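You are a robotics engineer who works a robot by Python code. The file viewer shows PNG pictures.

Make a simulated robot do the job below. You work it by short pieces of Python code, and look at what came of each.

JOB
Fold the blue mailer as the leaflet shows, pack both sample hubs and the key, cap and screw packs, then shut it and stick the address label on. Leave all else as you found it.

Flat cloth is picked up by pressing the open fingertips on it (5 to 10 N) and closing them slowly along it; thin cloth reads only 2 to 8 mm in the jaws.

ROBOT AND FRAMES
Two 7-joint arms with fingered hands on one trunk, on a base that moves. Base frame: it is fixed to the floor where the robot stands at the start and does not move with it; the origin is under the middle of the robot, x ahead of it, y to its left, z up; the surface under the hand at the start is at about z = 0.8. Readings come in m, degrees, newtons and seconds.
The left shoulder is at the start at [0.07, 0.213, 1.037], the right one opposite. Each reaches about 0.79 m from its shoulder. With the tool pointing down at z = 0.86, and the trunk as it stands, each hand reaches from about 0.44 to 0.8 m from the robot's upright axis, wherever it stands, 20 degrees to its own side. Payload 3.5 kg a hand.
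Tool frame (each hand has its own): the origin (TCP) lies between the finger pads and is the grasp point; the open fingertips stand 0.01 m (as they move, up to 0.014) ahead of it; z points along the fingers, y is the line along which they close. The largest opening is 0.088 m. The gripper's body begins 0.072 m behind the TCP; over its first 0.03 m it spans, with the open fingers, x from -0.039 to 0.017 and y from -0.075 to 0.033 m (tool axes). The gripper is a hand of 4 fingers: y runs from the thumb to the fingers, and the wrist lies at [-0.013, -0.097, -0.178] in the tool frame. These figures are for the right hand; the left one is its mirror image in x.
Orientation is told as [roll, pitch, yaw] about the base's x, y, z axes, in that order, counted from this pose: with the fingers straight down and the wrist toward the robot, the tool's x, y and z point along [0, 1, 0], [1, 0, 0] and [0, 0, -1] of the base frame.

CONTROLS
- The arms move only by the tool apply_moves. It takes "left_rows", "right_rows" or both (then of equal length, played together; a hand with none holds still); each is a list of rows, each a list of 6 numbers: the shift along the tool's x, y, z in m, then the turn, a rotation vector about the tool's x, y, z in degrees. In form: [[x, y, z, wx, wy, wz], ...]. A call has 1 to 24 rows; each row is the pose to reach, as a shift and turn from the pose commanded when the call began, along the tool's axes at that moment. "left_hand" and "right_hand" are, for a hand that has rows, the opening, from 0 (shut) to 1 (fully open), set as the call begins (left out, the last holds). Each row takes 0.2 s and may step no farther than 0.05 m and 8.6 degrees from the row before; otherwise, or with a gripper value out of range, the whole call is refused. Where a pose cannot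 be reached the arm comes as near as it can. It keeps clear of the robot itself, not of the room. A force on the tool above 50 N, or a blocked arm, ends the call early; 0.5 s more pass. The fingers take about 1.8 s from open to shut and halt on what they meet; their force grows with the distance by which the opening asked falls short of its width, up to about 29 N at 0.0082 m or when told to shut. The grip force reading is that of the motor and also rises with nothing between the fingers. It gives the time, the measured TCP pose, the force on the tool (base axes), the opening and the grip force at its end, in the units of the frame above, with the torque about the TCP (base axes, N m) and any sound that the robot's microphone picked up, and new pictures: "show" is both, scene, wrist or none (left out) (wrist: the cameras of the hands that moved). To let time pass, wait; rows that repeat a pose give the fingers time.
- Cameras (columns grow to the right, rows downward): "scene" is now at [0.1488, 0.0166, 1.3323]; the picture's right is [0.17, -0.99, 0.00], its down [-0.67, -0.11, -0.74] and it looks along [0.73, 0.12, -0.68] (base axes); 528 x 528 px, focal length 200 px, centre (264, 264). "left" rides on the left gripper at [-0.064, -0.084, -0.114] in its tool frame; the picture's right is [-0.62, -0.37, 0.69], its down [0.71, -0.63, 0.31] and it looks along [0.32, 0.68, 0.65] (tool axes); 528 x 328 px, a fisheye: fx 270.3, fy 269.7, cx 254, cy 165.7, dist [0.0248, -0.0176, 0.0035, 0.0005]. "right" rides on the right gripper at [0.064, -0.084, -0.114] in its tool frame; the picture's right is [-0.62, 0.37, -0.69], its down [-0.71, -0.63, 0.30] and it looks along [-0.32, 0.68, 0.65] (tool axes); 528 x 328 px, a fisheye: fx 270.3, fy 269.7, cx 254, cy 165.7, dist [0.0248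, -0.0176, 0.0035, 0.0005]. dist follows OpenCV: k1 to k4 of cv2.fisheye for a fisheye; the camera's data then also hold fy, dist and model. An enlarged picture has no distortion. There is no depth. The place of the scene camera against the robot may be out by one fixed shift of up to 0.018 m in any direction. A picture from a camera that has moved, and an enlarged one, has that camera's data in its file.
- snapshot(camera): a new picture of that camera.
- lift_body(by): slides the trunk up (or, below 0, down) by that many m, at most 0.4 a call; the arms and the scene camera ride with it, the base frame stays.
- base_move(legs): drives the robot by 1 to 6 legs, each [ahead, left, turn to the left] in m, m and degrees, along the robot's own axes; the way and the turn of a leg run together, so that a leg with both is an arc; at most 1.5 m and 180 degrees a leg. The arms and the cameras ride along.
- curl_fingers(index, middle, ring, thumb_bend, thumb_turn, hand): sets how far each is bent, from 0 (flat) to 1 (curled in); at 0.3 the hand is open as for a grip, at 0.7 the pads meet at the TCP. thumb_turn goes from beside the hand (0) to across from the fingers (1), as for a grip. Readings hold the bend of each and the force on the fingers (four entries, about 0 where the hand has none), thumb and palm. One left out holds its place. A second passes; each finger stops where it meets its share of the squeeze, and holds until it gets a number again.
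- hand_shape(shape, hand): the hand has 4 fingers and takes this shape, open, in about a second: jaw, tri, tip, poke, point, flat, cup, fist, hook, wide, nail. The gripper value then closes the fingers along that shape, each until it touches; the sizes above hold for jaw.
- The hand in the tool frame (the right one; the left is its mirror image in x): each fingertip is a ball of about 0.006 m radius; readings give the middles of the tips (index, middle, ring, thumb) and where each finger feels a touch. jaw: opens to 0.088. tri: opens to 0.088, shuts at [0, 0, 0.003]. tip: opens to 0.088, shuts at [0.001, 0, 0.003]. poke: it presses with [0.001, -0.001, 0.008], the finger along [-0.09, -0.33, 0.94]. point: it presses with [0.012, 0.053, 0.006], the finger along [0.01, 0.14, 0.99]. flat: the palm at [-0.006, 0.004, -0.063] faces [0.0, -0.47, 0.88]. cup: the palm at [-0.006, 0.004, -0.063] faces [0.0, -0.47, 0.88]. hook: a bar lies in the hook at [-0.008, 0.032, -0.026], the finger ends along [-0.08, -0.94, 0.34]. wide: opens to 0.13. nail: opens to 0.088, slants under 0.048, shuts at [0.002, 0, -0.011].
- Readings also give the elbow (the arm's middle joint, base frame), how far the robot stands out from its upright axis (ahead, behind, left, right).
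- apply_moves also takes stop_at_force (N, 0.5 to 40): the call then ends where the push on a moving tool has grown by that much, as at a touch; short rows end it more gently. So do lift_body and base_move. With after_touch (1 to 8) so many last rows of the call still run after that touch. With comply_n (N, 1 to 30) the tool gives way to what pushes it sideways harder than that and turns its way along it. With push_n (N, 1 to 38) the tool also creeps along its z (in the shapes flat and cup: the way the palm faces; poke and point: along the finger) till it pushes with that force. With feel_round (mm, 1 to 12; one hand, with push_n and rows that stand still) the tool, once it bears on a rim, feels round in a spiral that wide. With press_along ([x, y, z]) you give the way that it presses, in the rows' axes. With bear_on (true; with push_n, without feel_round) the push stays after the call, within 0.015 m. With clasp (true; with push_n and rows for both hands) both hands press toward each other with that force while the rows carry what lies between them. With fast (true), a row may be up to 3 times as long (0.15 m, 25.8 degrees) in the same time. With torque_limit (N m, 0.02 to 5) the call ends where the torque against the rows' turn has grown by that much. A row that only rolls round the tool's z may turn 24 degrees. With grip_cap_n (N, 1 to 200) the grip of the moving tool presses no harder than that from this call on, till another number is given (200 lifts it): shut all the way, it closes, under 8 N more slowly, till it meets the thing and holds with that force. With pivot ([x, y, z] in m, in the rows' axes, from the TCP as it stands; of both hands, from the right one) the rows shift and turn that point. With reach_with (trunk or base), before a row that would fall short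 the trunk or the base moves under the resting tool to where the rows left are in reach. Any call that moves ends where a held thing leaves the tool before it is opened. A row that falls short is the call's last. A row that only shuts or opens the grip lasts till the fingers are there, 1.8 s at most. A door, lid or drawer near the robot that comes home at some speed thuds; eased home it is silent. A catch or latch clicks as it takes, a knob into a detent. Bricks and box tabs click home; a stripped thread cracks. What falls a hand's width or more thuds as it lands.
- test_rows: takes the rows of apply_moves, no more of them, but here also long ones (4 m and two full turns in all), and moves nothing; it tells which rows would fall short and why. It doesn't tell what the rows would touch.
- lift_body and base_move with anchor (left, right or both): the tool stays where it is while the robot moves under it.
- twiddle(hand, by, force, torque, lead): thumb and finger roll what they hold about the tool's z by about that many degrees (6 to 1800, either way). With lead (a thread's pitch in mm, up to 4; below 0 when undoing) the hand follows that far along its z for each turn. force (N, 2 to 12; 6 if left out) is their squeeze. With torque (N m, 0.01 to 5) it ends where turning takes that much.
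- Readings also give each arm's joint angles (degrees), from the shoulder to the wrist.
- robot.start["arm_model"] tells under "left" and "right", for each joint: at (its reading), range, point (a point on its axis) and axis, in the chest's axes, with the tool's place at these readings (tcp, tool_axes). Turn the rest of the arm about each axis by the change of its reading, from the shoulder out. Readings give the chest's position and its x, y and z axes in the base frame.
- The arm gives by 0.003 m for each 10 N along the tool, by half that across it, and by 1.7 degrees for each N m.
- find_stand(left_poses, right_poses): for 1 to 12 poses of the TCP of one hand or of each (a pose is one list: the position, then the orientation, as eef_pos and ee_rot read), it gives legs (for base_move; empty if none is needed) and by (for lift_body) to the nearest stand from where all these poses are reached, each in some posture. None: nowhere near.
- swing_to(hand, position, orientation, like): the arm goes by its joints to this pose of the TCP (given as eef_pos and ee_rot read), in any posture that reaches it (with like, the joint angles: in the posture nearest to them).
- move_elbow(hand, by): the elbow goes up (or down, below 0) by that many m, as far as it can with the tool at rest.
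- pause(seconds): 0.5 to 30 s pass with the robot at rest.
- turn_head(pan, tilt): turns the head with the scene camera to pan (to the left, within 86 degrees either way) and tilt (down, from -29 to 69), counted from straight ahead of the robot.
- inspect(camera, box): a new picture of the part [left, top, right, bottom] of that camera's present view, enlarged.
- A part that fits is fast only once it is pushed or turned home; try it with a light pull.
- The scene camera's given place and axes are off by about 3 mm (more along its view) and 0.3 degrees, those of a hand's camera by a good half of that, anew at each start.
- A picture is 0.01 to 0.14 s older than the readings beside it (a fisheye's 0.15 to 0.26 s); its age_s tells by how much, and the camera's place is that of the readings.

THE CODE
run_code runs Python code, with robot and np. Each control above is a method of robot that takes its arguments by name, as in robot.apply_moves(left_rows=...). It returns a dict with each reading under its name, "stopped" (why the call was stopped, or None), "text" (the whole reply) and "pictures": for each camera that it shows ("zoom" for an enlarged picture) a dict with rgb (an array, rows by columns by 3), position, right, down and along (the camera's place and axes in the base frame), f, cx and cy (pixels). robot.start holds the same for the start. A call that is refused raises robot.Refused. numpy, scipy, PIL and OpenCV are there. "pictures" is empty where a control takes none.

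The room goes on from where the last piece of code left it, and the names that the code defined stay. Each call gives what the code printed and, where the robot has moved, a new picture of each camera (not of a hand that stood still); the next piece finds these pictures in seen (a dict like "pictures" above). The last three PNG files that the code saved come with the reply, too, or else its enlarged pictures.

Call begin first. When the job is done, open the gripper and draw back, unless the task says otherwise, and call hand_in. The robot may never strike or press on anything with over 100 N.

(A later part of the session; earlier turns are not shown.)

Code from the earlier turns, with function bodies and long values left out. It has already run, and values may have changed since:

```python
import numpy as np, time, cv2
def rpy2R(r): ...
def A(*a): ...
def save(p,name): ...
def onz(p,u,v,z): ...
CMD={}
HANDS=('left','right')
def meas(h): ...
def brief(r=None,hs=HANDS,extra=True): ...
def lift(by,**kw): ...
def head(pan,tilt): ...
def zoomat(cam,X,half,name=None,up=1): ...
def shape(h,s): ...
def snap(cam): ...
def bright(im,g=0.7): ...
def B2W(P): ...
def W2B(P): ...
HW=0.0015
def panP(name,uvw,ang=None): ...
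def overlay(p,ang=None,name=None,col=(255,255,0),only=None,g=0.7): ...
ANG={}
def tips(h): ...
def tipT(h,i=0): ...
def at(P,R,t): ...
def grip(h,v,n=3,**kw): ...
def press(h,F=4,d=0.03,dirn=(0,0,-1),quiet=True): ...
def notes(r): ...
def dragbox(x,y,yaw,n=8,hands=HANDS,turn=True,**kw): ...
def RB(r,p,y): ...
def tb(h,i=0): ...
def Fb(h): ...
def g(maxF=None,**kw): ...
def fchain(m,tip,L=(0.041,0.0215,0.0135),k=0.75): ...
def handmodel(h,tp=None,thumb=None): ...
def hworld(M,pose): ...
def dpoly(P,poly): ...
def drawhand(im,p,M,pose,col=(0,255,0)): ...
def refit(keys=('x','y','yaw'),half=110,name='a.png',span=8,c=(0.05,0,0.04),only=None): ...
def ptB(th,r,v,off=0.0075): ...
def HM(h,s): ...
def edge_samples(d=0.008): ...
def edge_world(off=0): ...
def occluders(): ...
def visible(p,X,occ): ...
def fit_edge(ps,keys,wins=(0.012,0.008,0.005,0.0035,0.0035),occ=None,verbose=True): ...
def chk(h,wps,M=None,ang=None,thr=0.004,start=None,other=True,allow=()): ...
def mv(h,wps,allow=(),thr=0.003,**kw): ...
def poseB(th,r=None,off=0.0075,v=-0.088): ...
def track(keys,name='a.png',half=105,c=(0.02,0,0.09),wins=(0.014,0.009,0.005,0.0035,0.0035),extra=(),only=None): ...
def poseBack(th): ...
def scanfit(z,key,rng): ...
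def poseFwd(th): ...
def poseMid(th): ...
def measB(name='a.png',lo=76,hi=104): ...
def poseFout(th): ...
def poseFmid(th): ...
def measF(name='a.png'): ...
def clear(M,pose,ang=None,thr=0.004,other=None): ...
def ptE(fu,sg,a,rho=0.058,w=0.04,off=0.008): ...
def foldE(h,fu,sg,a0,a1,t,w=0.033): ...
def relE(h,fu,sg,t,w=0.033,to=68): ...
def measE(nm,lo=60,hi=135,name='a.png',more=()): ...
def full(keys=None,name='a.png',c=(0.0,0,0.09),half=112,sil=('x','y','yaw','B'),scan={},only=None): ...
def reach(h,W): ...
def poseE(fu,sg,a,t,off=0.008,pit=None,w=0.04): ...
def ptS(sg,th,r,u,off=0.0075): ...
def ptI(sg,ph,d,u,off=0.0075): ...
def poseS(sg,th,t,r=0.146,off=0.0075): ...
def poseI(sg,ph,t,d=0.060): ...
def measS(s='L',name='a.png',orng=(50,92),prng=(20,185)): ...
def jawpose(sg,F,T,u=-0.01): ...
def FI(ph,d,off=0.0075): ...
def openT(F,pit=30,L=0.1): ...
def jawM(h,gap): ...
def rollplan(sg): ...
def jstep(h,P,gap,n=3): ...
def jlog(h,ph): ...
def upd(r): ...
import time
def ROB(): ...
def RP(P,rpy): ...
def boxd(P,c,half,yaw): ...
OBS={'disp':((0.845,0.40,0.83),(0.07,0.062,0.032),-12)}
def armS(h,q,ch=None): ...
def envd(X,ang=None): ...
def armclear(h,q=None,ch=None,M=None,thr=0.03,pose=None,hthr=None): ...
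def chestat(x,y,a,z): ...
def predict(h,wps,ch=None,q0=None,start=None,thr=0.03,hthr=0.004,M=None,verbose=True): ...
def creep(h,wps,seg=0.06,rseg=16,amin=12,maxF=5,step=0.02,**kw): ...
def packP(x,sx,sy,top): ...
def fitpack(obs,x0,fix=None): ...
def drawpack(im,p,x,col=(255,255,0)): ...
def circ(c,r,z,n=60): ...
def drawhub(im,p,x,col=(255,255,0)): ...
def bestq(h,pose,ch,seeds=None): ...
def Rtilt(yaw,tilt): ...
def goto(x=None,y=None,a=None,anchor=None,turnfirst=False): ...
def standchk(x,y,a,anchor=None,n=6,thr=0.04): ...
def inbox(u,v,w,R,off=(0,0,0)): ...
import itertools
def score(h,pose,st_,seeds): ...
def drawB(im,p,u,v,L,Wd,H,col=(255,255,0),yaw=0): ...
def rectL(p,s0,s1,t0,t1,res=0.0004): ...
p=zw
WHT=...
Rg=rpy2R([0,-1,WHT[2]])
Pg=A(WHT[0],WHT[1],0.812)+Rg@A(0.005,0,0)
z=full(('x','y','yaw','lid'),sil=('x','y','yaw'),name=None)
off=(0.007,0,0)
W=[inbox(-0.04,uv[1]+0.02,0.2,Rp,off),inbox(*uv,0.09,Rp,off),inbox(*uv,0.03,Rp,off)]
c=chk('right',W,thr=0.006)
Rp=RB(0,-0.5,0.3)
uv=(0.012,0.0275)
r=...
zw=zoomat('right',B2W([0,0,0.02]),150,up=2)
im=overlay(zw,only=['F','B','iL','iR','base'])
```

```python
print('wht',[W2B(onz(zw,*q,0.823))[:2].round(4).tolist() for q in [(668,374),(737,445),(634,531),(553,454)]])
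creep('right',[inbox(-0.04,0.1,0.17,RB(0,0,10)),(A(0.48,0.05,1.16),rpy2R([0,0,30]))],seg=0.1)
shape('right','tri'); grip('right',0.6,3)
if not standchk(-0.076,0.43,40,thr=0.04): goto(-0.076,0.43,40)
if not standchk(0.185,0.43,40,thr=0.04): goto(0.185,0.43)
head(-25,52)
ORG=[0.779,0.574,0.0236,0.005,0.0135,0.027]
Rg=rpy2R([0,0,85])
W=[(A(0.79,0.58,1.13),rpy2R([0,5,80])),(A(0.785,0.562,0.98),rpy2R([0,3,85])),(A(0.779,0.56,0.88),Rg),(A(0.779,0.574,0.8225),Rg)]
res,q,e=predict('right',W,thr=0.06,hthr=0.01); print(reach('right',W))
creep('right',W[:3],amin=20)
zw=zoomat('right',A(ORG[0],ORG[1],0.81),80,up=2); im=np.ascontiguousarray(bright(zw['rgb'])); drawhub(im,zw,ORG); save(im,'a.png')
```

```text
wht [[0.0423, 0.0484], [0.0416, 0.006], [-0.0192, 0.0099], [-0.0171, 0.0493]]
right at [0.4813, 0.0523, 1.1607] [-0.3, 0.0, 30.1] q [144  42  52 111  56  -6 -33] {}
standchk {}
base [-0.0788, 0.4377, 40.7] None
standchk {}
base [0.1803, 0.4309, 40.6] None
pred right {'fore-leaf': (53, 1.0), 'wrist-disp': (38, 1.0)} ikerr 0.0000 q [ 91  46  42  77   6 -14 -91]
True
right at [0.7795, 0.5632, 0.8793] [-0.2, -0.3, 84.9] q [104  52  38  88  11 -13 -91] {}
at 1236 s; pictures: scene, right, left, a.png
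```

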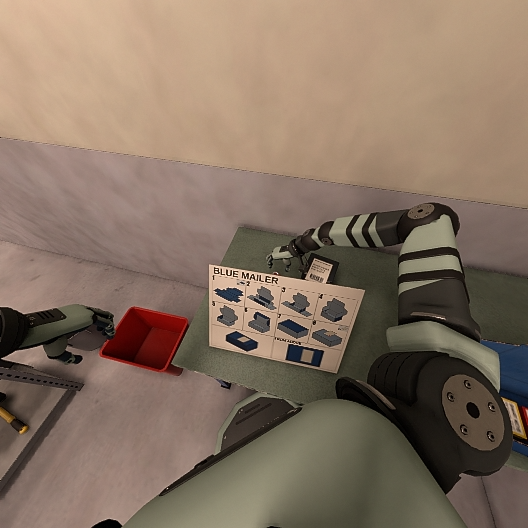

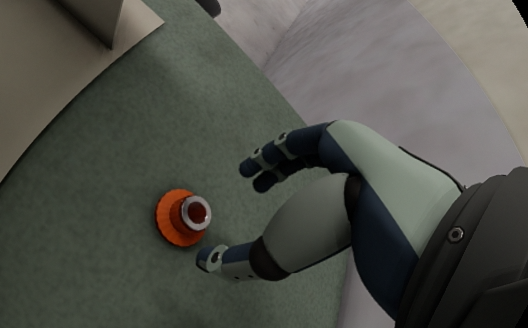

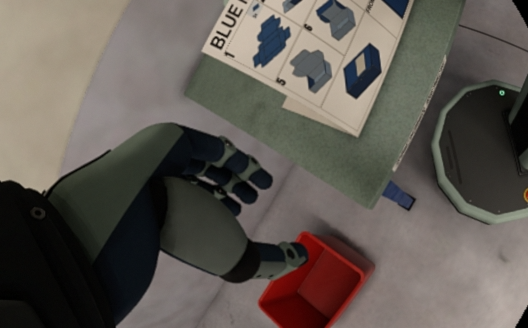

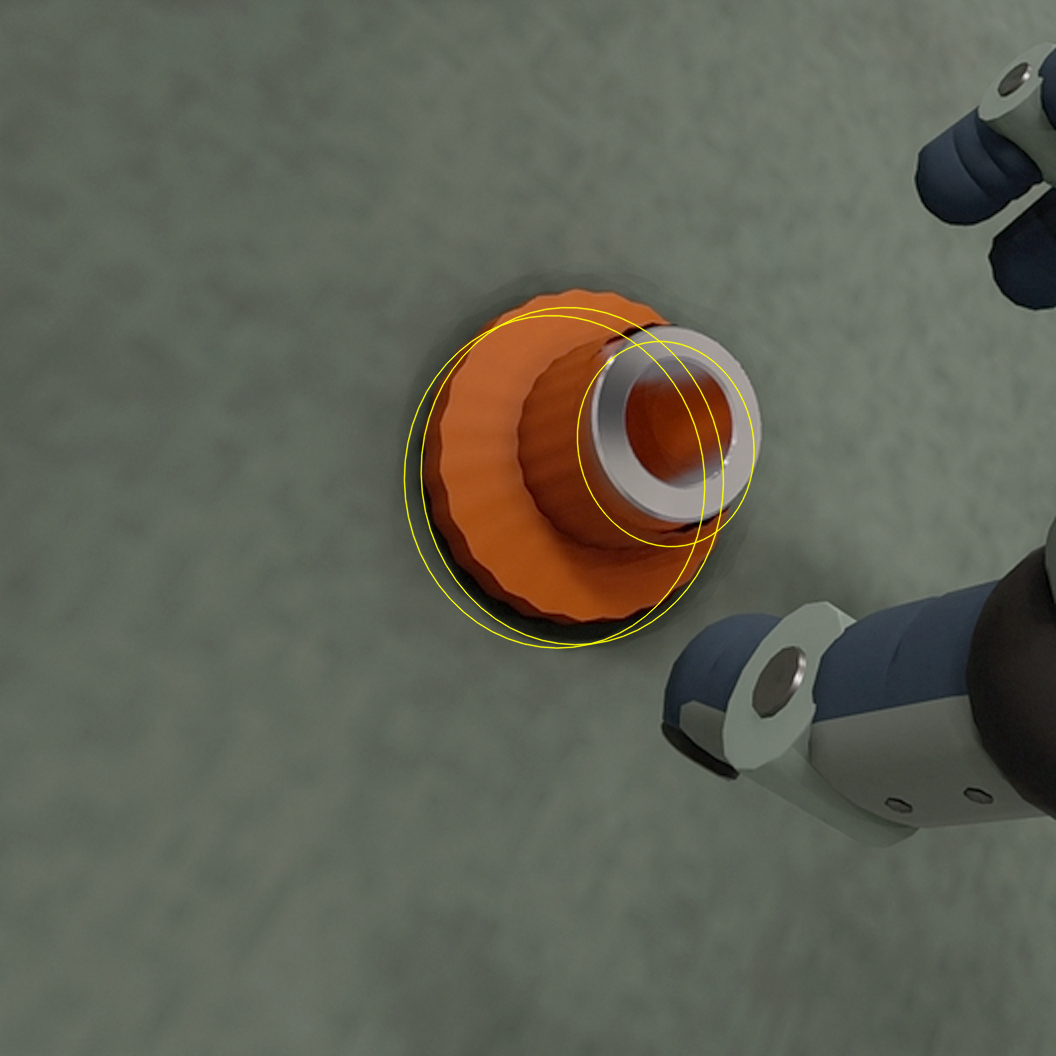

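```python
c=onz(zw,678,423,0.827); print(c)
Pg=A(c[0],c[1],0.8215)+Rg@A(0.0005,0.001,0)
creep('right',[(Pg+A(0,0,0.03),Rg)],amin=20); g(right=[(Pg,Rg)],step=0.008,hold=2,maxF=4); print(tips('right').round(4),armclear('right',thr=0.05))
r=grip('right',0,7,grip_cap_n=12); brief(r,('right',)); print(tips('right').round(4))
g(right=[(Pg+A(0,0,0.03),Rg)],step=0.008,hold=4,quiet=False); print(Fb('right'))
zw=zoomat('right',CMD['right'][0],80,'a.png',up=2)
```

```text
[0.7788 0.5769 0.827 ]
right at [0.7759, 0.58, 0.853] [0.0, -0.1, 85.0] q [ 98  48  40  83   8 -12 -90] {}
[[0.7722 0.6118 0.8184]
 [0.7864 0.611  0.8183]
 [0.7968 0.5717 0.8688]
 [0.774  0.5466 0.8193]] {'wrist-disp': 40, 'hand-table': 12, 'hand-disp': 50}
R p [0.7766, 0.5798, 0.8224] rot [0.0, -0.1, 85.0] F [-1.1, 0.3, 0.4] gap 0.016 ff [3.2, 5.0, 0.0, 0.1, 8.1, 0.0] q [92, 46, 41, 79, 6, -12, -91]
[[0.7698 0.5876 0.8196]
 [0.7855 0.5884 0.8194]
 [0.7978 0.5728 0.8761]
 [0.775  0.5564 0.819 ]]
R p [0.7781, 0.58, 0.853] rot [0.0, -0.1, 85.0] F [-0.2, -0.7, -1.7] gap 0.0152 ff [5.3, 7.8, 0.0, 0.1, 11.7, 0.0] q [98, 48, 40, 83, 9, -12, -90]
[ 0.248  -0.0501 -1.17  ]
at 1243 s; pictures: scene, right, a.png
```

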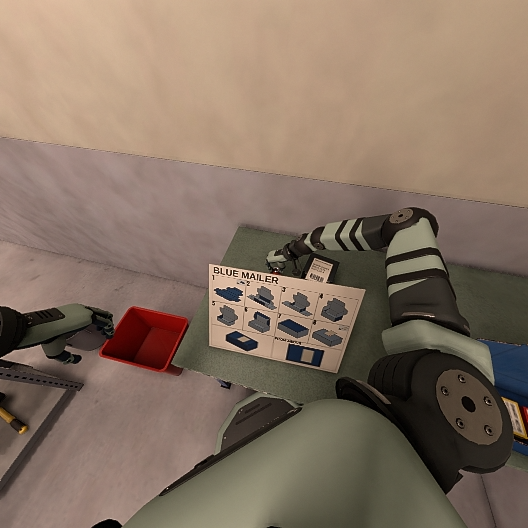

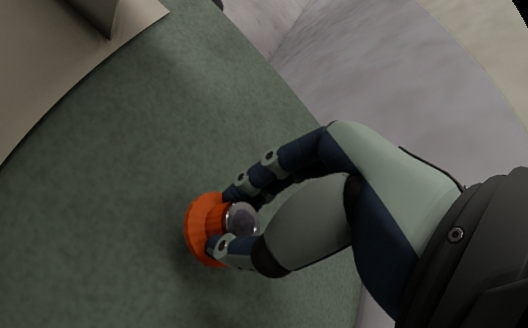

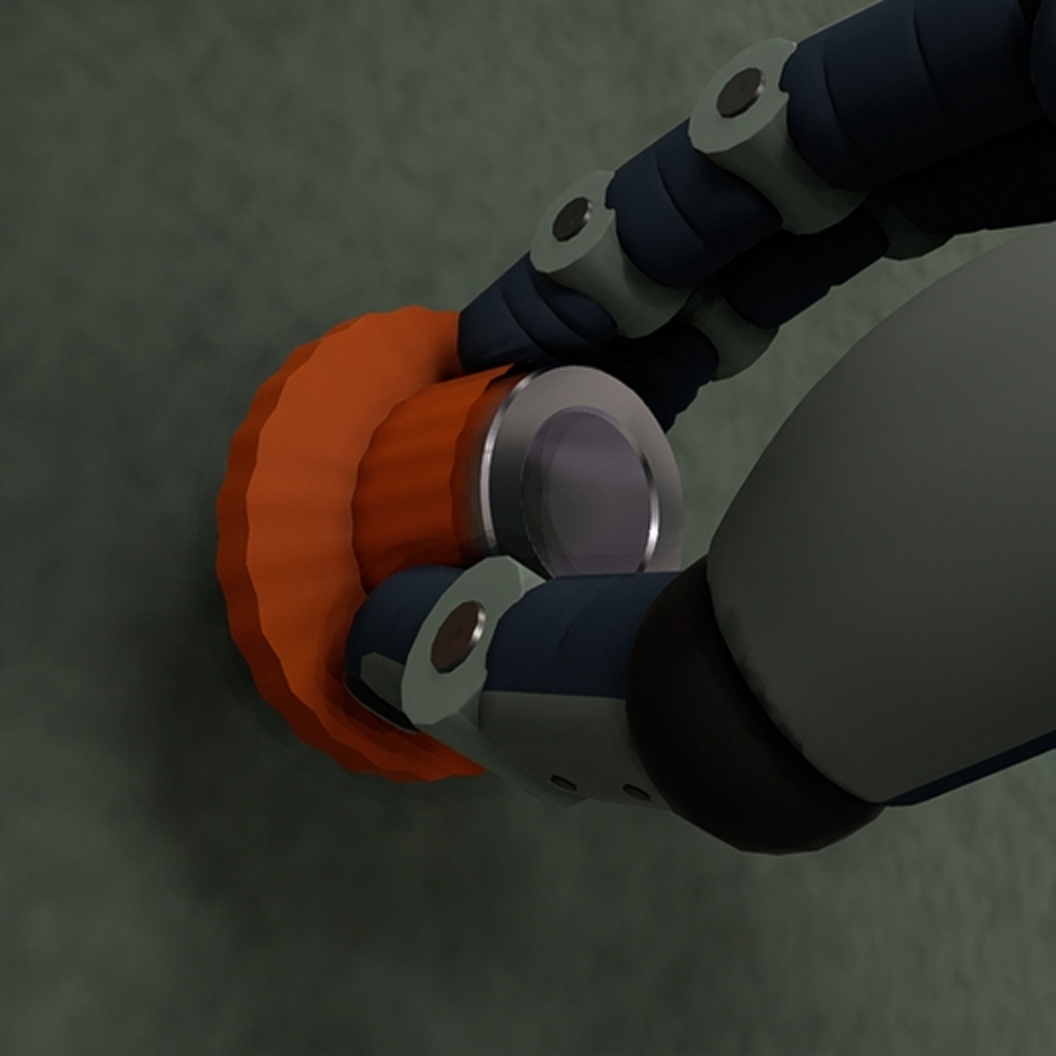

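```python
creep('right',[(A(0.785,0.57,0.98),rpy2R([0,3,85])),(A(0.79,0.56,1.12),rpy2R([0,3,70])),(A(0.76,0.50,1.165),rpy2R([0,0,40]))],amin=15)
ZL4=snap('right')
if not standchk(-0.076,0.42,20,thr=0.035): goto(-0.076,0.42,20)
if not standchk(-0.076,0.06,20,thr=0.035): goto(-0.076,0.06)
head(-38,55)
z=full(('x','y','yaw','lid'),sil=('x','y','yaw'),name=None)
Rp=RB(0,0,10); uv=(0.028,0.0765); off=(0,0.005,0)
W=[inbox(-0.04,uv[1],0.2,Rp,off),inbox(*uv,0.105,Rp,off),inbox(*uv,0.035,Rp,off)]
res,q,e=predict('right',W); c=chk('right',W,thr=0.008); print(c); ok=reach('right',W)
creep('right',W[:2],seg=0.1,amin=8)
zw=zoomat('right',B2W([0,0.06,0.02]),150,up=2); fit_edge([z,zw],('x','y','yaw'),wins=(0.006,0.004,0.003))
im=overlay(zw,only=['F','B','iL','iR','base']); c=B2W([*uv,0]); drawhub(im,zw,[c[0],c[1],0.0236,0.005,0.0135,0.03],(255,0,255)); drawB(im,zw,0.012,0.0285,0.059,0.041,0.02,(0,255,0)); save(im,'a.png')
```

```text
right at [0.7583, 0.5022, 1.1667] [-0.1, -0.1, 40.1] q [156  59  45 114  66  -5 -40] {}
standchk {}
base [-0.0739, 0.4187, 19.7] None
standchk {}
base [-0.0803, 0.0593, 19.7] None
{'x': 0.4989, 'y': -0.1508, 'yaw': -6.6597} {'F': 90.0, 'B': 90.0, 'wR': 0.0, 'lid': -4.4, 'wL': 0.0, 'T': 0.0, 'eFR': 90.0, 'eBR': 90.0, 'eFL': 90.0, 'eBL': 90.0, 'oL': 90.0, 'sL': 90.0, 'iL': 90.0, 'oR': 90.0, 'sR': 90.0, 'iR': 90.0}
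  med res mm 0.38 n 415
pred right {} ikerr 0.0000 q [100  46  35  93  24  28 -31]
{}
right at [0.5412, -0.0787, 0.9039] [0.0, 0.2, 3.4] q [113  50  35 102  34  25 -30] {'hand-box': 12}
{'x': 0.499, 'y': -0.1505, 'yaw': -6.7311} {'F': 90.0, 'B': 90.0, 'wR': 0.0, 'lid': -4.4, 'wL': 0.0, 'T': 0.0, 'eFR': 90.0, 'eBR': 90.0, 'eFL': 90.0, 'eBL': 90.0, 'oL': 90.0, 'sL': 90.0, 'iL': 90.0, 'oR': 90.0, 'sR': 90.0, 'iR': 90.0}
  med res mm 0.46 n 434
at 1264 s; pictures: scene, right, left, a.png
```

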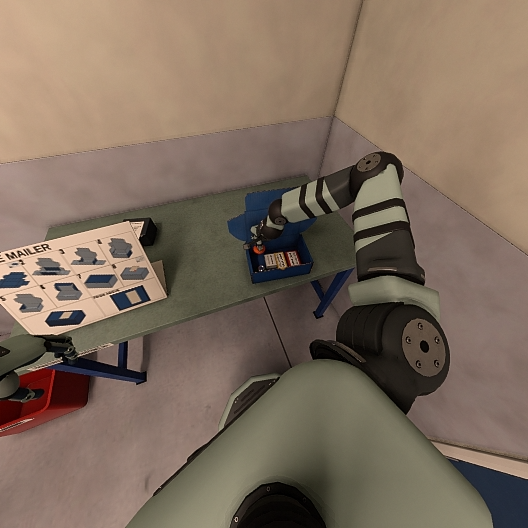

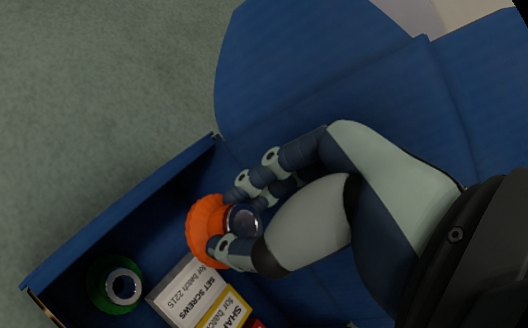

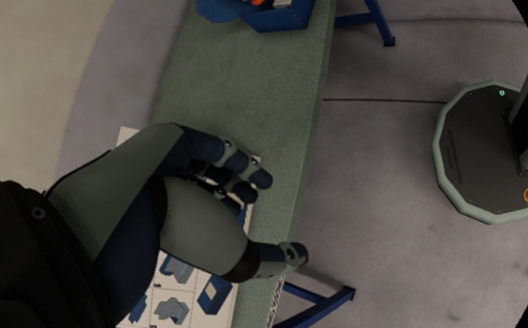

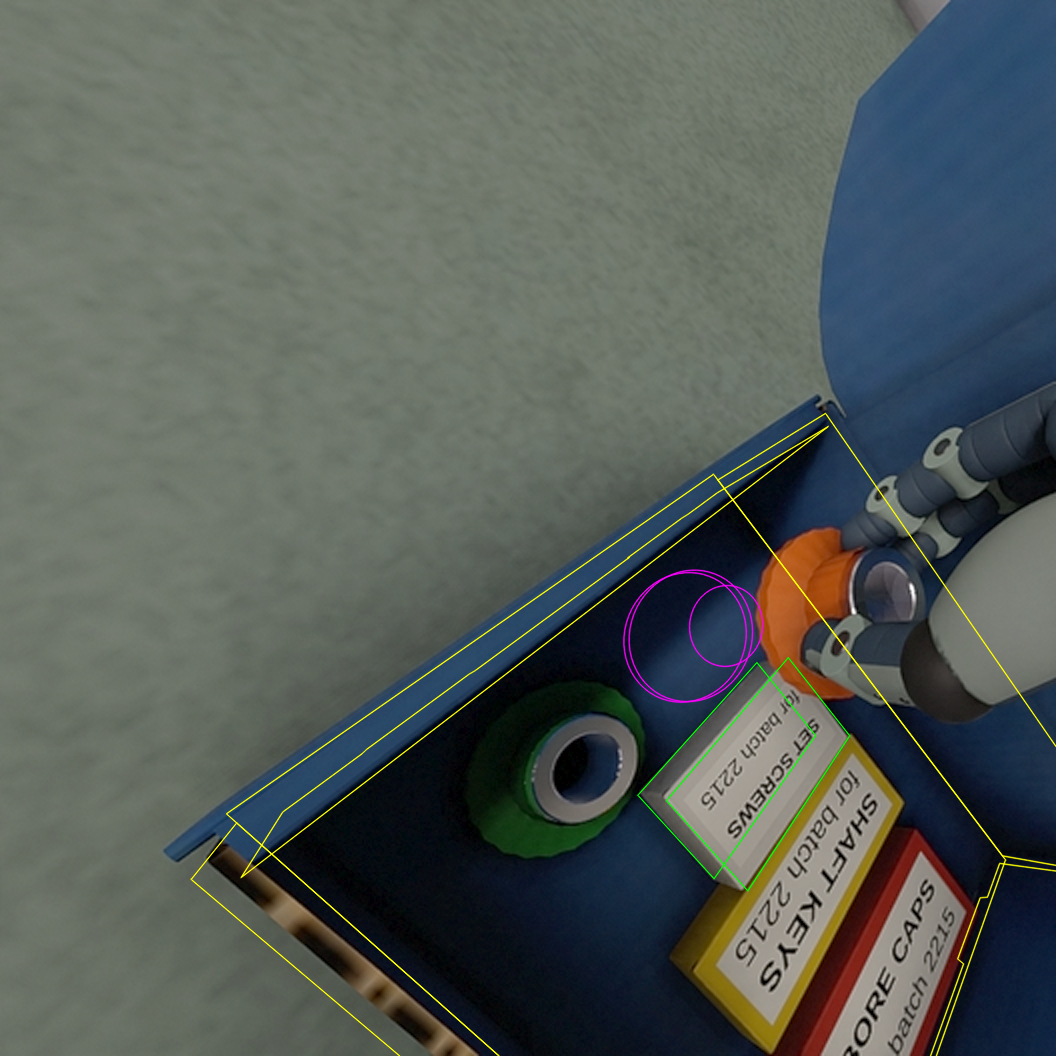

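```python
Rp=RB(0,0,10); uv=(0.027,0.0765)
g(right=[inbox(*uv,0.09,Rp,off),inbox(*uv,0.05,Rp,off)],step=0.012,hold=1,maxF=4)
press('right',2,0.032); print(W2B(meas('right')[0]),Fb('right'))
if W2B(meas('right')[0])[2]<0.028:
    r=grip('right',0.42,4); brief(r,('right',)); print(np.round([tb('right',i) for i in range(4)],4))
    g(right=[inbox(*uv,0.06,Rp,off)],step=0.008,maxF=4); g(right=[inbox(0.02,uv[1],0.11,Rp,off),inbox(-0.02,-0.02,0.135,Rp)],step=0.02,maxF=4)
zw=zoomat('right',B2W([0,0,0.02]),150,up=2); save(bright(zw['rgb']),'a.png'); ZIN1=zw
```

```text
STOPPED stopped in row 14 (right hand): the force on the tool changed by as much as was asked; the commanded pose now lies on the row's line, as far along as the tool got
[0.032  0.0778 0.0256] [ 0.1635  0.3214 -0.4   ]
R p [0.5398, -0.0772, 0.8256] rot [0.1, 0.1, 3.4] F [-0.5, 0.0, -0.2] gap 0.0382 ff [0.0, 0.6, 0.0, 0.0, 0.0, 0.0] q [99, 46, 34, 93, 22, 29, -32]
[[0.0542 0.0897 0.0231]
 [0.0578 0.075  0.0225]
 [0.0292 0.0561 0.072 ]
 [0.0072 0.0727 0.0237]]
at 1275 s; pictures: scene, right, a.png
```

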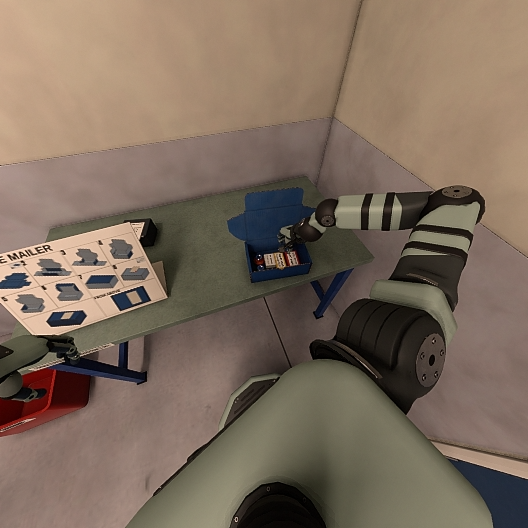

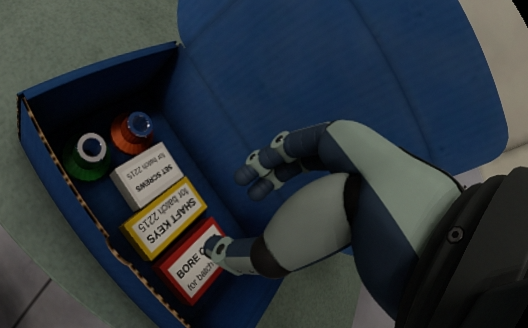

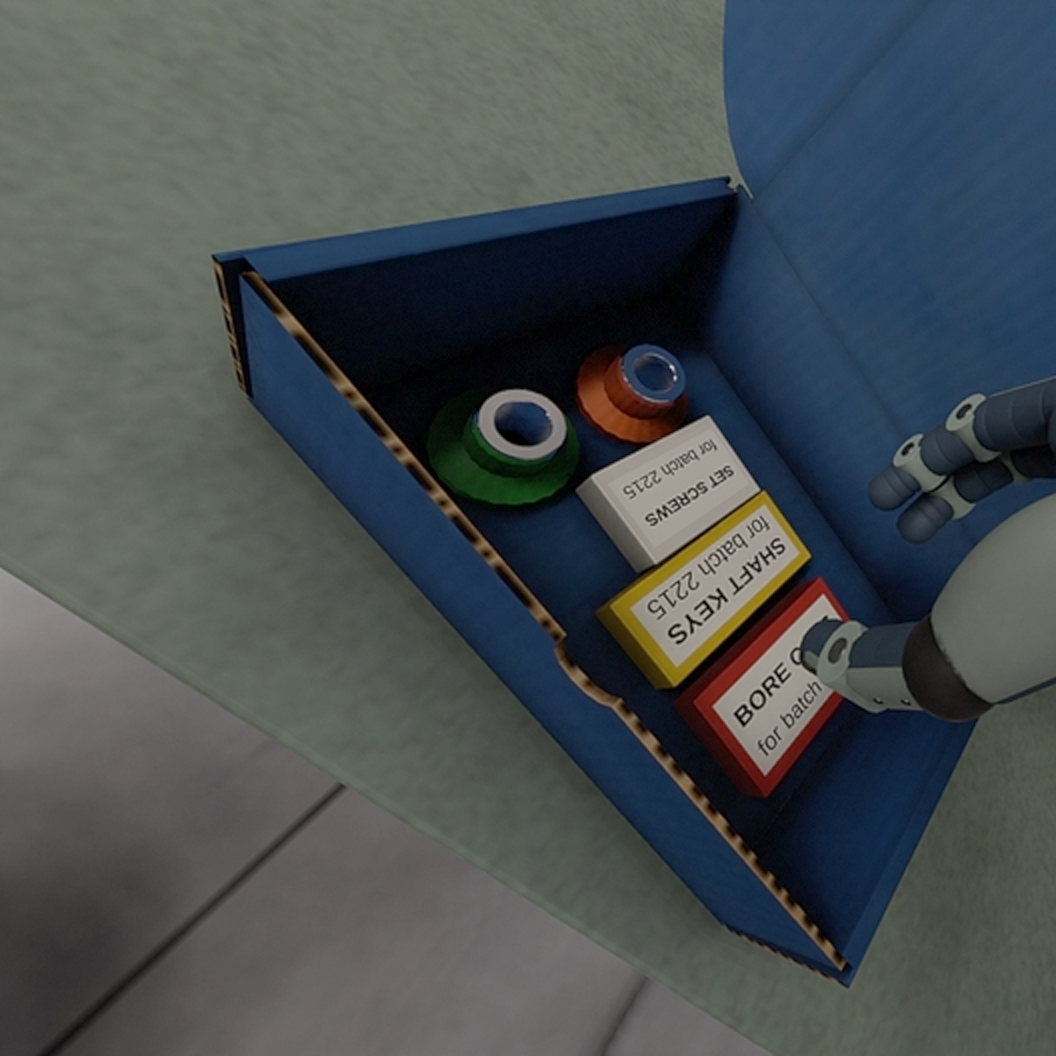

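```python
print('org',W2B(onz(zw,653,373,0.83)).round(4),'grn',W2B(onz(zw,522,424,0.83)).round(4))
shape('right','jaw'); grip('right',0.4,3)
creep('right',[(A(0.42,-0.20,1.02),rpy2R([0,0,45]))],seg=0.1,rseg=25)
if not standchk(-0.08,-0.03,-2,'right',thr=0.03): goto(-0.08,-0.03,-2,'right')
lift(-0.10); head(-5,52)
z=full(('x','y','yaw','lid'),sil=('x','y','yaw'),name='a.png'); brief()
PL=jawpose(1,A(0.117-0.02,0.058),A(0.117+0.02,0.058))[0]; PR=jawpose(-1,A(0.117-0.02,0.058),A(0.117+0.02,0.058))[0]
for hh,P in (('left',PL),('right',PR)):
    W=[(P[0]+A(-0.02,0,0.09),P[1]),P]; print(chk(hh,W,thr=0.008),reach(hh,W)); predict(hh,W)
```

```text
org [0.0295 0.0717 0.03  ] grn [-0.0248  0.0748  0.03  ]
right at [0.4192, -0.2021, 1.0197] [0.2, -0.5, 45.2] q [ 141  106   58  116   75   -4 -100] {}
standchk {}
base [-0.0803, -0.0295, -1.7] None
{'x': 0.5041, 'y': -0.1494, 'yaw': -7.9886} {'F': 90.0, 'B': 90.0, 'wR': 0.0, 'lid': -4.4, 'wL': 0.0, 'T': 0.0, 'eFR': 90.0, 'eBR': 90.0, 'eFL': 90.0, 'eBL': 90.0, 'oL': 90.0, 'sL': 90.0, 'iL': 90.0, 'oR': 90.0, 'sR': 90.0, 'iR': 90.0}
  med res mm 0.32 n 342
L p [0.2905, 0.1636, 1.028] rot [-0.2, 9.6, -56.6] F [0.5, -0.5, 0.2] gap 0.0377 ff [0.1, 0.0, 0.0, 0.1, 0.0, 0.0] q [154, 62, 52, 132, 57, -27, -68]
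R p [0.4197, -0.1982, 0.9198] rot [0.2, 0.1, 45.4] F [0.1, 0.8, 0.6] gap 0.0342 ff [0.1, 0.0, 0.1, 0.1, 0.0, 0.0] q [122, 48, 51, 111, 33, -4, -72]
{} True
pred left {} ikerr 0.0000 q [  99    5   47   48   18  -55 -106]
{} True
pred right {} ikerr 0.0000 q [ 108   36   42   70   21  -49 -114]
at 1288 s; pictures: scene, right, left, a.png
```

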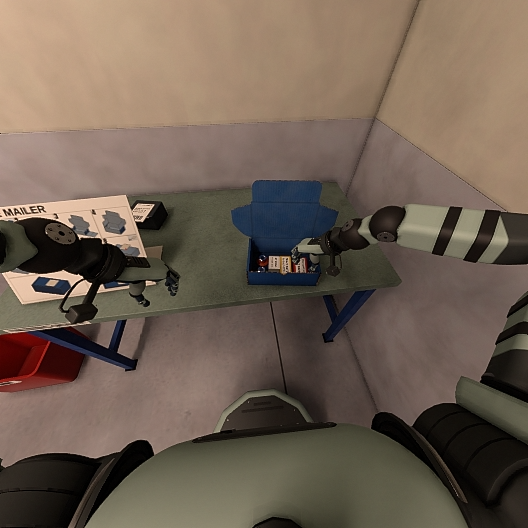

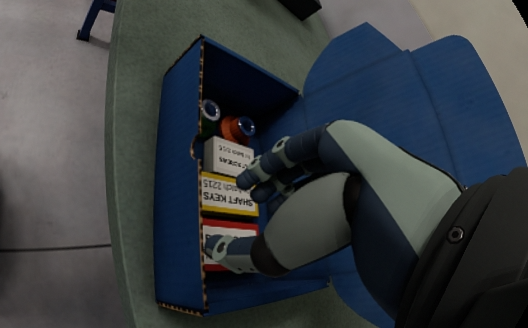

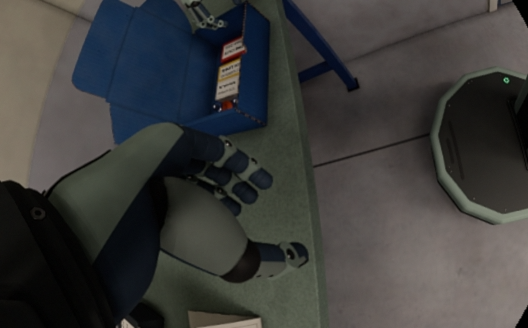

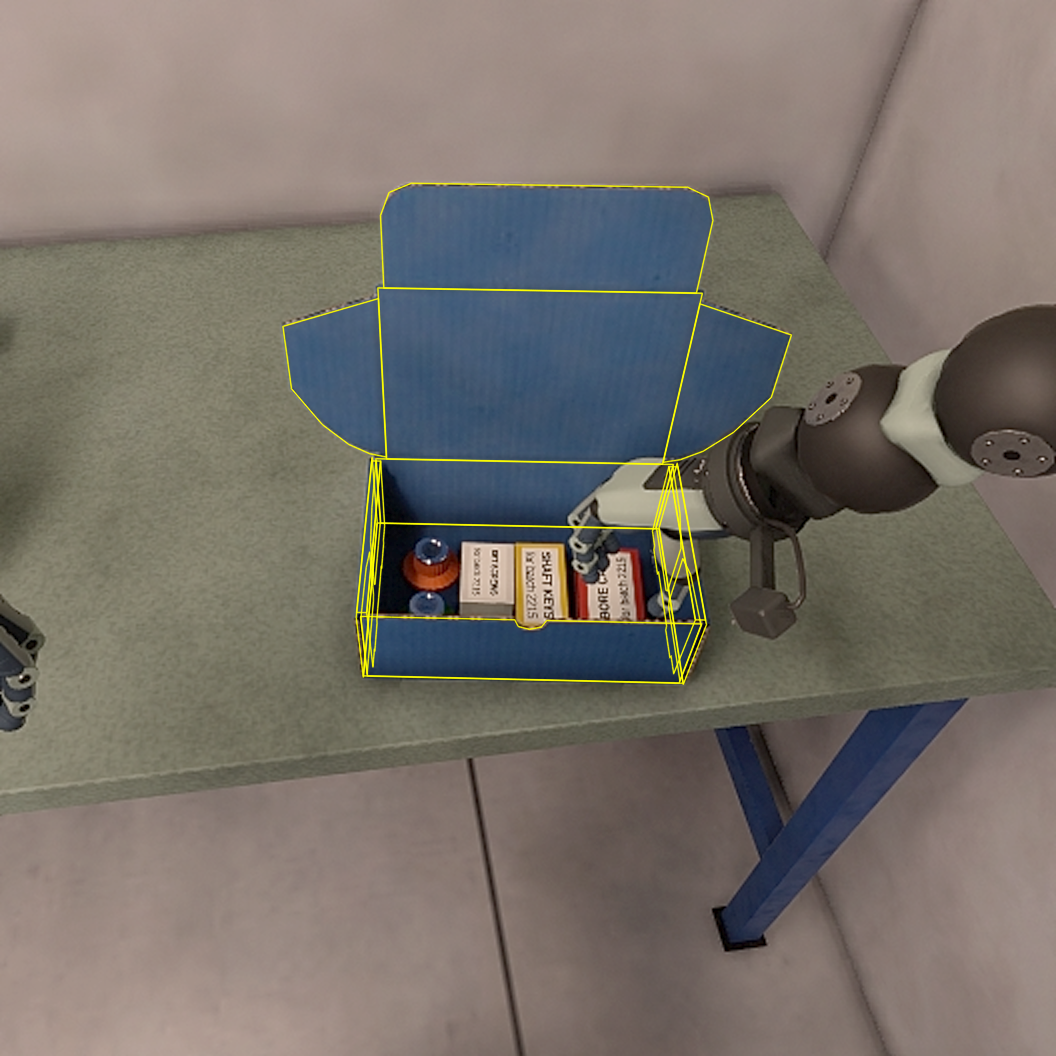

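```python
creep('right',[(PR[0]+A(-0.02,0,0.07),PR[1]),(PR[0]+A(0,0,0.05),PR[1])],seg=0.1,rseg=25,amin=8)
creep('left',[(PL[0]+A(-0.04,0.02,0.09),PL[1]),(PL[0]+A(0,0,0.05),PL[1])],seg=0.1,rseg=25,amin=8)
g(left=[PL],right=[PR],step=0.012,maxF=4)
r=upd(robot.apply_moves(left_rows=[[0]*6]*6,right_rows=[[0]*6]*6,left_hand=0.0,right_hand=0.0,grip_cap_n=10)); brief(r)
r=dragbox(0.484,-0.06,0.0,n=12,hold=5); print('sum F',Fb('left')+Fb('right'))
r=upd(robot.apply_moves(left_rows=[[0]*6]*4,right_rows=[[0]*6]*4,left_hand=0.42,right_hand=0.42)); notes(r)
g(left=[(CMD['left'][0]+A(0,0,0.06),None)],right=[(CMD['right'][0]+A(0,0,0.06),None)],step=0.02)
g(left=[(CMD['left'][0]+A(-0.07,0.04,0.03),RB(0,0,-60))],right=[(CMD['right'][0]+A(-0.07,-0.04,0.03),RB(0,0,60))],step=0.02)
z=full(('x','y','yaw','lid'),sil=('x','y','yaw'),name='a.png'); ZS1=z
ZW1=[zoomat(hh,B2W([-0.02,0,0.08]),164,up=2) for hh in HANDS]
overlay(ZW1[0],name='b.png'); overlay(ZW1[1],name='c.png')
```

```text
right at [0.4782, -0.2644, 0.9099] [0.2, -0.1, 81.8] q [ 115   36   41   72   24  -52 -113] {'hand-box': 26}
left at [0.5122, -0.0327, 0.9111] [0.0, 0.2, -97.9] q [ 106    6   48   52   19  -57 -103] {'hand-box': 29}
L p [0.5107, -0.0312, 0.8611] rot [0.0, 0.1, -98.0] F [-0.3, -3.2, -0.8] gap 0.005 ff [6.5, 3.2, 1.3, 0.0, 8.2, 0.1] q [100, 6, 46, 50, 16, -54, -104]
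R p [0.4774, -0.2641, 0.8606] rot [0.1, -0.3, 81.9] F [1.0, 3.1, 1.0] gap 0.0026 ff [7.9, 2.2, 2.7, 0.0, 9.5, 0.1] q [109, 36, 41, 71, 20, -48, -114]
L p [0.4742, 0.0571, 0.8611] rot [-0.3, 0.0, -90.0] F [0.9, 0.0, 0.1] gap 0.0065 ff [5.5, 2.6, 1.0, 0.0, 9.3, 0.0] q [106, 26, 49, 76, 22, -40, -108]
R p [0.4739, -0.1764, 0.8602] rot [0.1, -0.2, 90.0] F [-0.7, 0.2, -0.9] gap 0.0028 ff [7.5, 1.0, 1.7, 0.0, 9.4, 0.0] q [106, 28, 46, 73, 22, -46, -113]
sum F [-0.01  0.62 -0.13]
{'x': 0.4847, 'y': -0.0601, 'yaw': -0.1566} {'F': 90.0, 'B': 90.0, 'wR': 0.0, 'lid': -4.5, 'wL': 0.0, 'T': 0.0, 'eFR': 90.0, 'eBR': 90.0, 'eFL': 90.0, 'eBL': 90.0, 'oL': 90.0, 'sL': 90.0, 'iL': 90.0, 'oR': 90.0, 'sR': 90.0, 'iR': 90.0}
  med res mm 0.37 n 416
at 1314 s; pictures: scene, right, left, a.png, b.png, c.png
```

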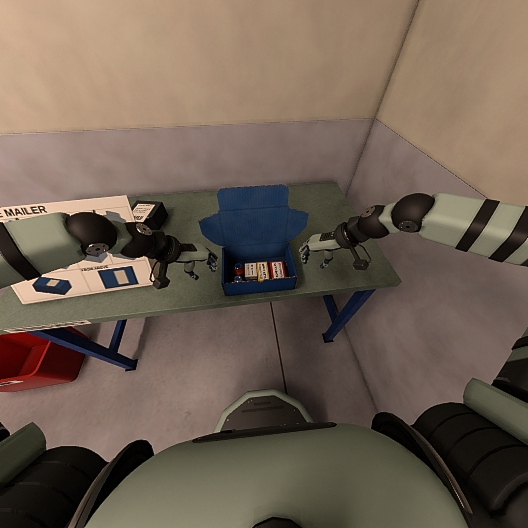

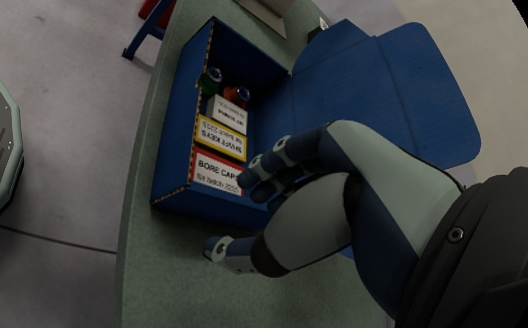

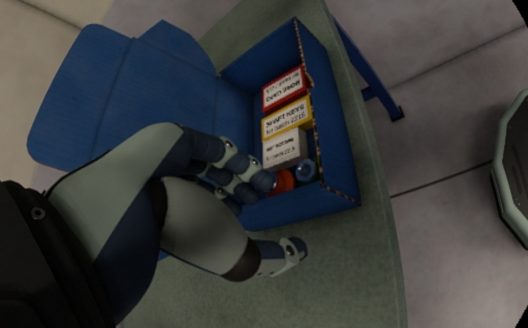

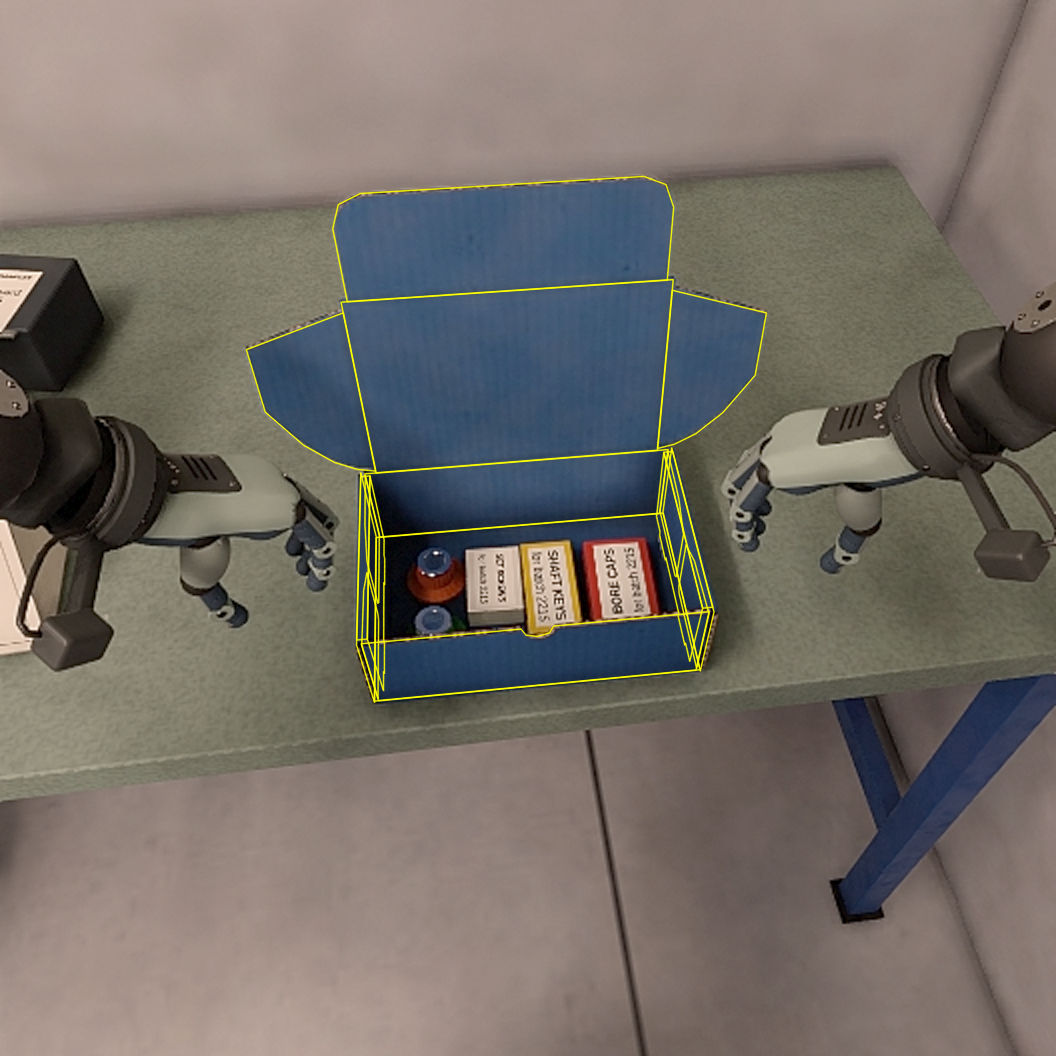

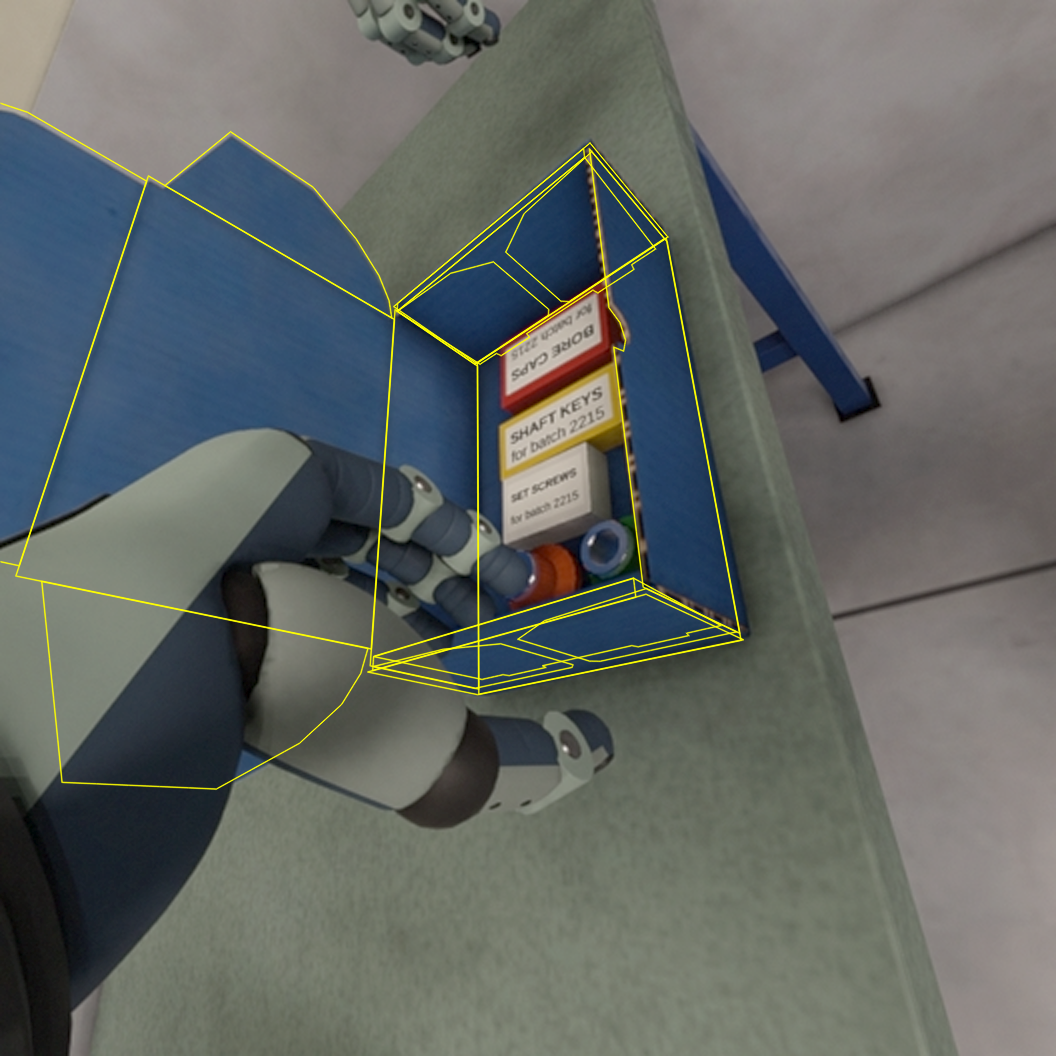

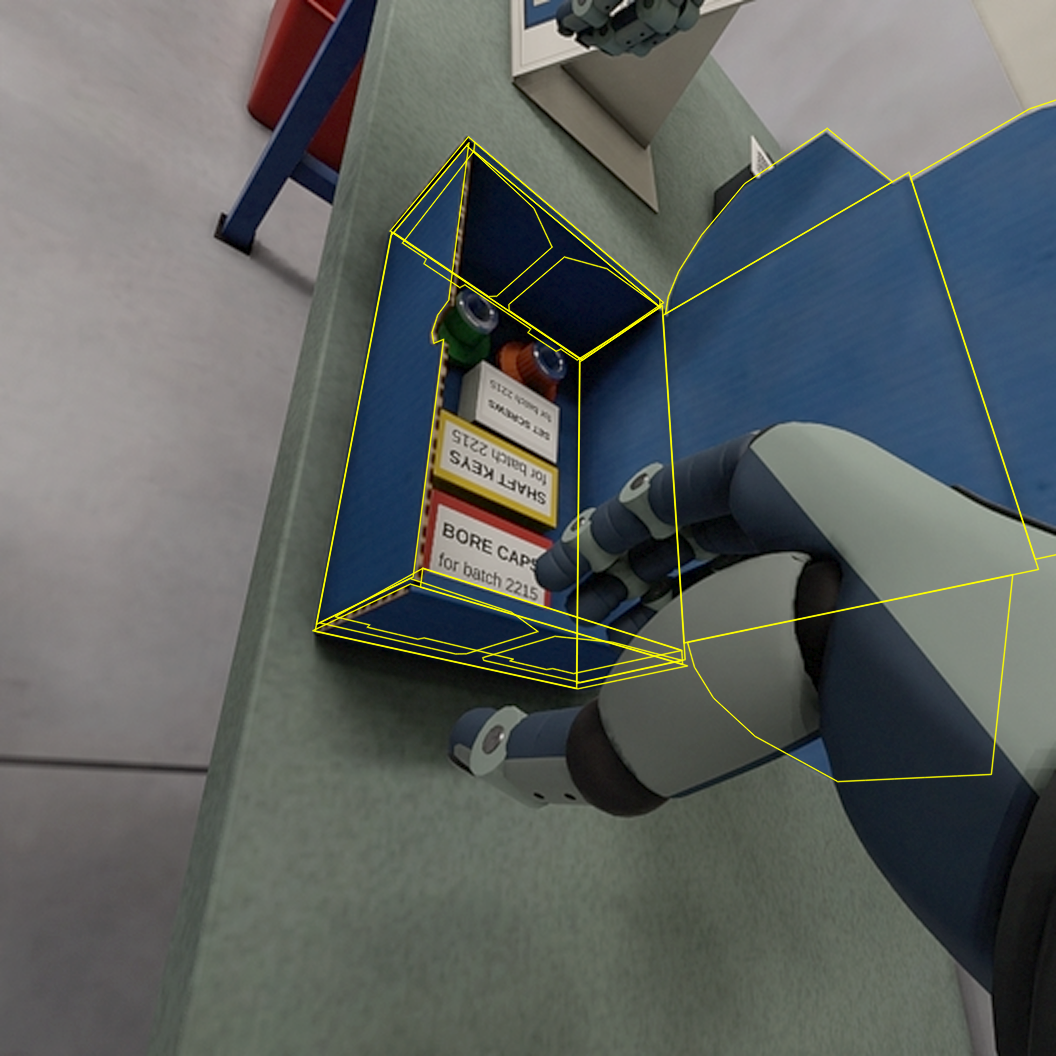

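```python
print(type(HM), list(HM.keys()) if isinstance(HM,dict) else '')
src='''
def ptW(sg,w,r=0.098,d=0.054,off=0.0075,al=None):
    a=dict(ANG); a['wL' if sg>0 else 'wR']=w
    if al is not None: a['lid']=al
    return panP('wL' if sg>0 else 'wR',(0.154+r,sg*(0.109+d),HW-off),a)
def ptT(s,v,off=0.0,al=None,t=None):
    a=dict(ANG)
    if al is not None: a['lid']=al
    if t is not None: a['T']=t
    return panP('T',(0.304+s,v,HW-off),a)
def mind(lst,ignore=()):
    v=[int(x.split(' ')[1]) for x in lst if not any(x.startswith(i) for i in ignore)]; return min(v) if v else 99
def mirM(M): return {k:v*A(-1,1,1,1) for k,v in M.items()}
'''
open('lib12.py','w').write(src); exec(src)
shape('right','poke'); MP=handmodel('right'); tP=tipT('right',0)
shape('right','nail'); grip('right',0.85,3); MN=handmodel('right'); tN=tipT('right',0); print(tP,tN)
HL=(ptT(0.038,-0.078)-RB(0,4.5,0)@A(0,0,0.003),RB(0,4.5,0)); oth=(jawM('left',0.003),HL)
def farM(M,t,rad=0.011): return {k:(v[np.linalg.norm(v[:,:3]-t,axis=1)>rad] if k=='index' else v) for k,v in M.items()}
t0=time.time()
for nm,M,t in (('poke',MP,tP),('nail',MN,tN)):
    Mf=farM(M,t)
    for w in (0,50,100):
        L=[]
        for rpy in itertools.product((-30,-15,0,15),(-35,-15,5),(0,25,50,75,95)):
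            P=at(ptW(-1,w),RB(*rpy),t); c=clear(Mf,P,dict(ANG,wR=w),0.02,oth); L.append((mind(c),rpy,c))
        L.sort(key=lambda x:-x[0]); print(nm,w,[(l[0],l[1]) for l in L[:12]])
print(time.time()-t0)
```

```text
<class 'function'> 
[0.0018 0.0032 0.0041] [0.0002 0.0433 0.0045]
poke 0 [(0, (15, -35, 95)), (-1, (0, -15, 25)), (-2, (0, -15, 0)), (-2, (15, -35, 75)), (-2, (15, -15, 25)), (-3, (-15, -15, 0)), (-3, (-15, 5, 50)), (-3, (0, -15, 50)), (-3, (15, -35, 50)), (-3, (15, -15, 0)), (-4, (-15, -15, 25)), (-4, (0, -35, 95))]
poke 50 [(1, (15, -35, 50)), (1, (15, -35, 75)), (1, (15, -35, 95)), (0, (0, -35, 95)), (-1, (0, -35, 75)), (-1, (15, -15, 75)), (-2, (0, -15, 0)), (-2, (15, -35, 0)), (-2, (15, -35, 25)), (-2, (15, -15, 50)), (-3, (-15, -35, 95)), (-3, (0, -35, 50))]
poke 100 [(2, (-30, -35, 95)), (2, (-15, -35, 95)), (2, (15, -35, 0)), (2, (15, -35, 25)), (2, (15, -35, 50)), (2, (15, -35, 75)), (1, (-15, -35, 75)), (1, (0, -35, 50)), (1, (0, -35, 75)), (1, (0, -35, 95)), (0, (-30, -35, 75)), (0, (0, -35, 25))]
nail 0 [(1, (15, -35, 95)), (1, (15, -15, 95)), (0, (15, 5, 95)), (-1, (15, 5, 75)), (-2, (0, -35, 95)), (-2, (15, -35, 75)), (-2, (15, -15, 75)), (-3, (-30, -35, 25)), (-3, (-30, -35, 50)), (-3, (15, 5, 50)), (-4, (-15, -35, 25)), (-4, (0, -35, 0))]
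nail 50 [(9, (15, -35, 95)), (7, (0, -35, 95)), (7, (15, -35, 75)), (6, (15, -15, 95)), (5, (-15, -35, 95)), (4, (0, -35, 75)), (4, (0, -15, 95)), (4, (15, -15, 75)), (3, (15, -35, 50)), (2, (-30, -35, 95)), (2, (-15, -15, 95)), (2, (0, -15, 75))]
nail 100 [(11, (-30, -35, 95)), (11, (-15, -35, 95)), (10, (0, -35, 75)), (10, (0, -35, 95)), (10, (15, -35, 50)), (10, (15, -35, 75)), (9, (-15, -35, 75)), (9, (15, -35, 95)), (8, (-30, -35, 75)), (8, (-30, -15, 95)), (8, (0, -35, 50)), (7, (-15, -15, 95))]
5.594712972640991
at 1318 s; pictures: scene, right
```

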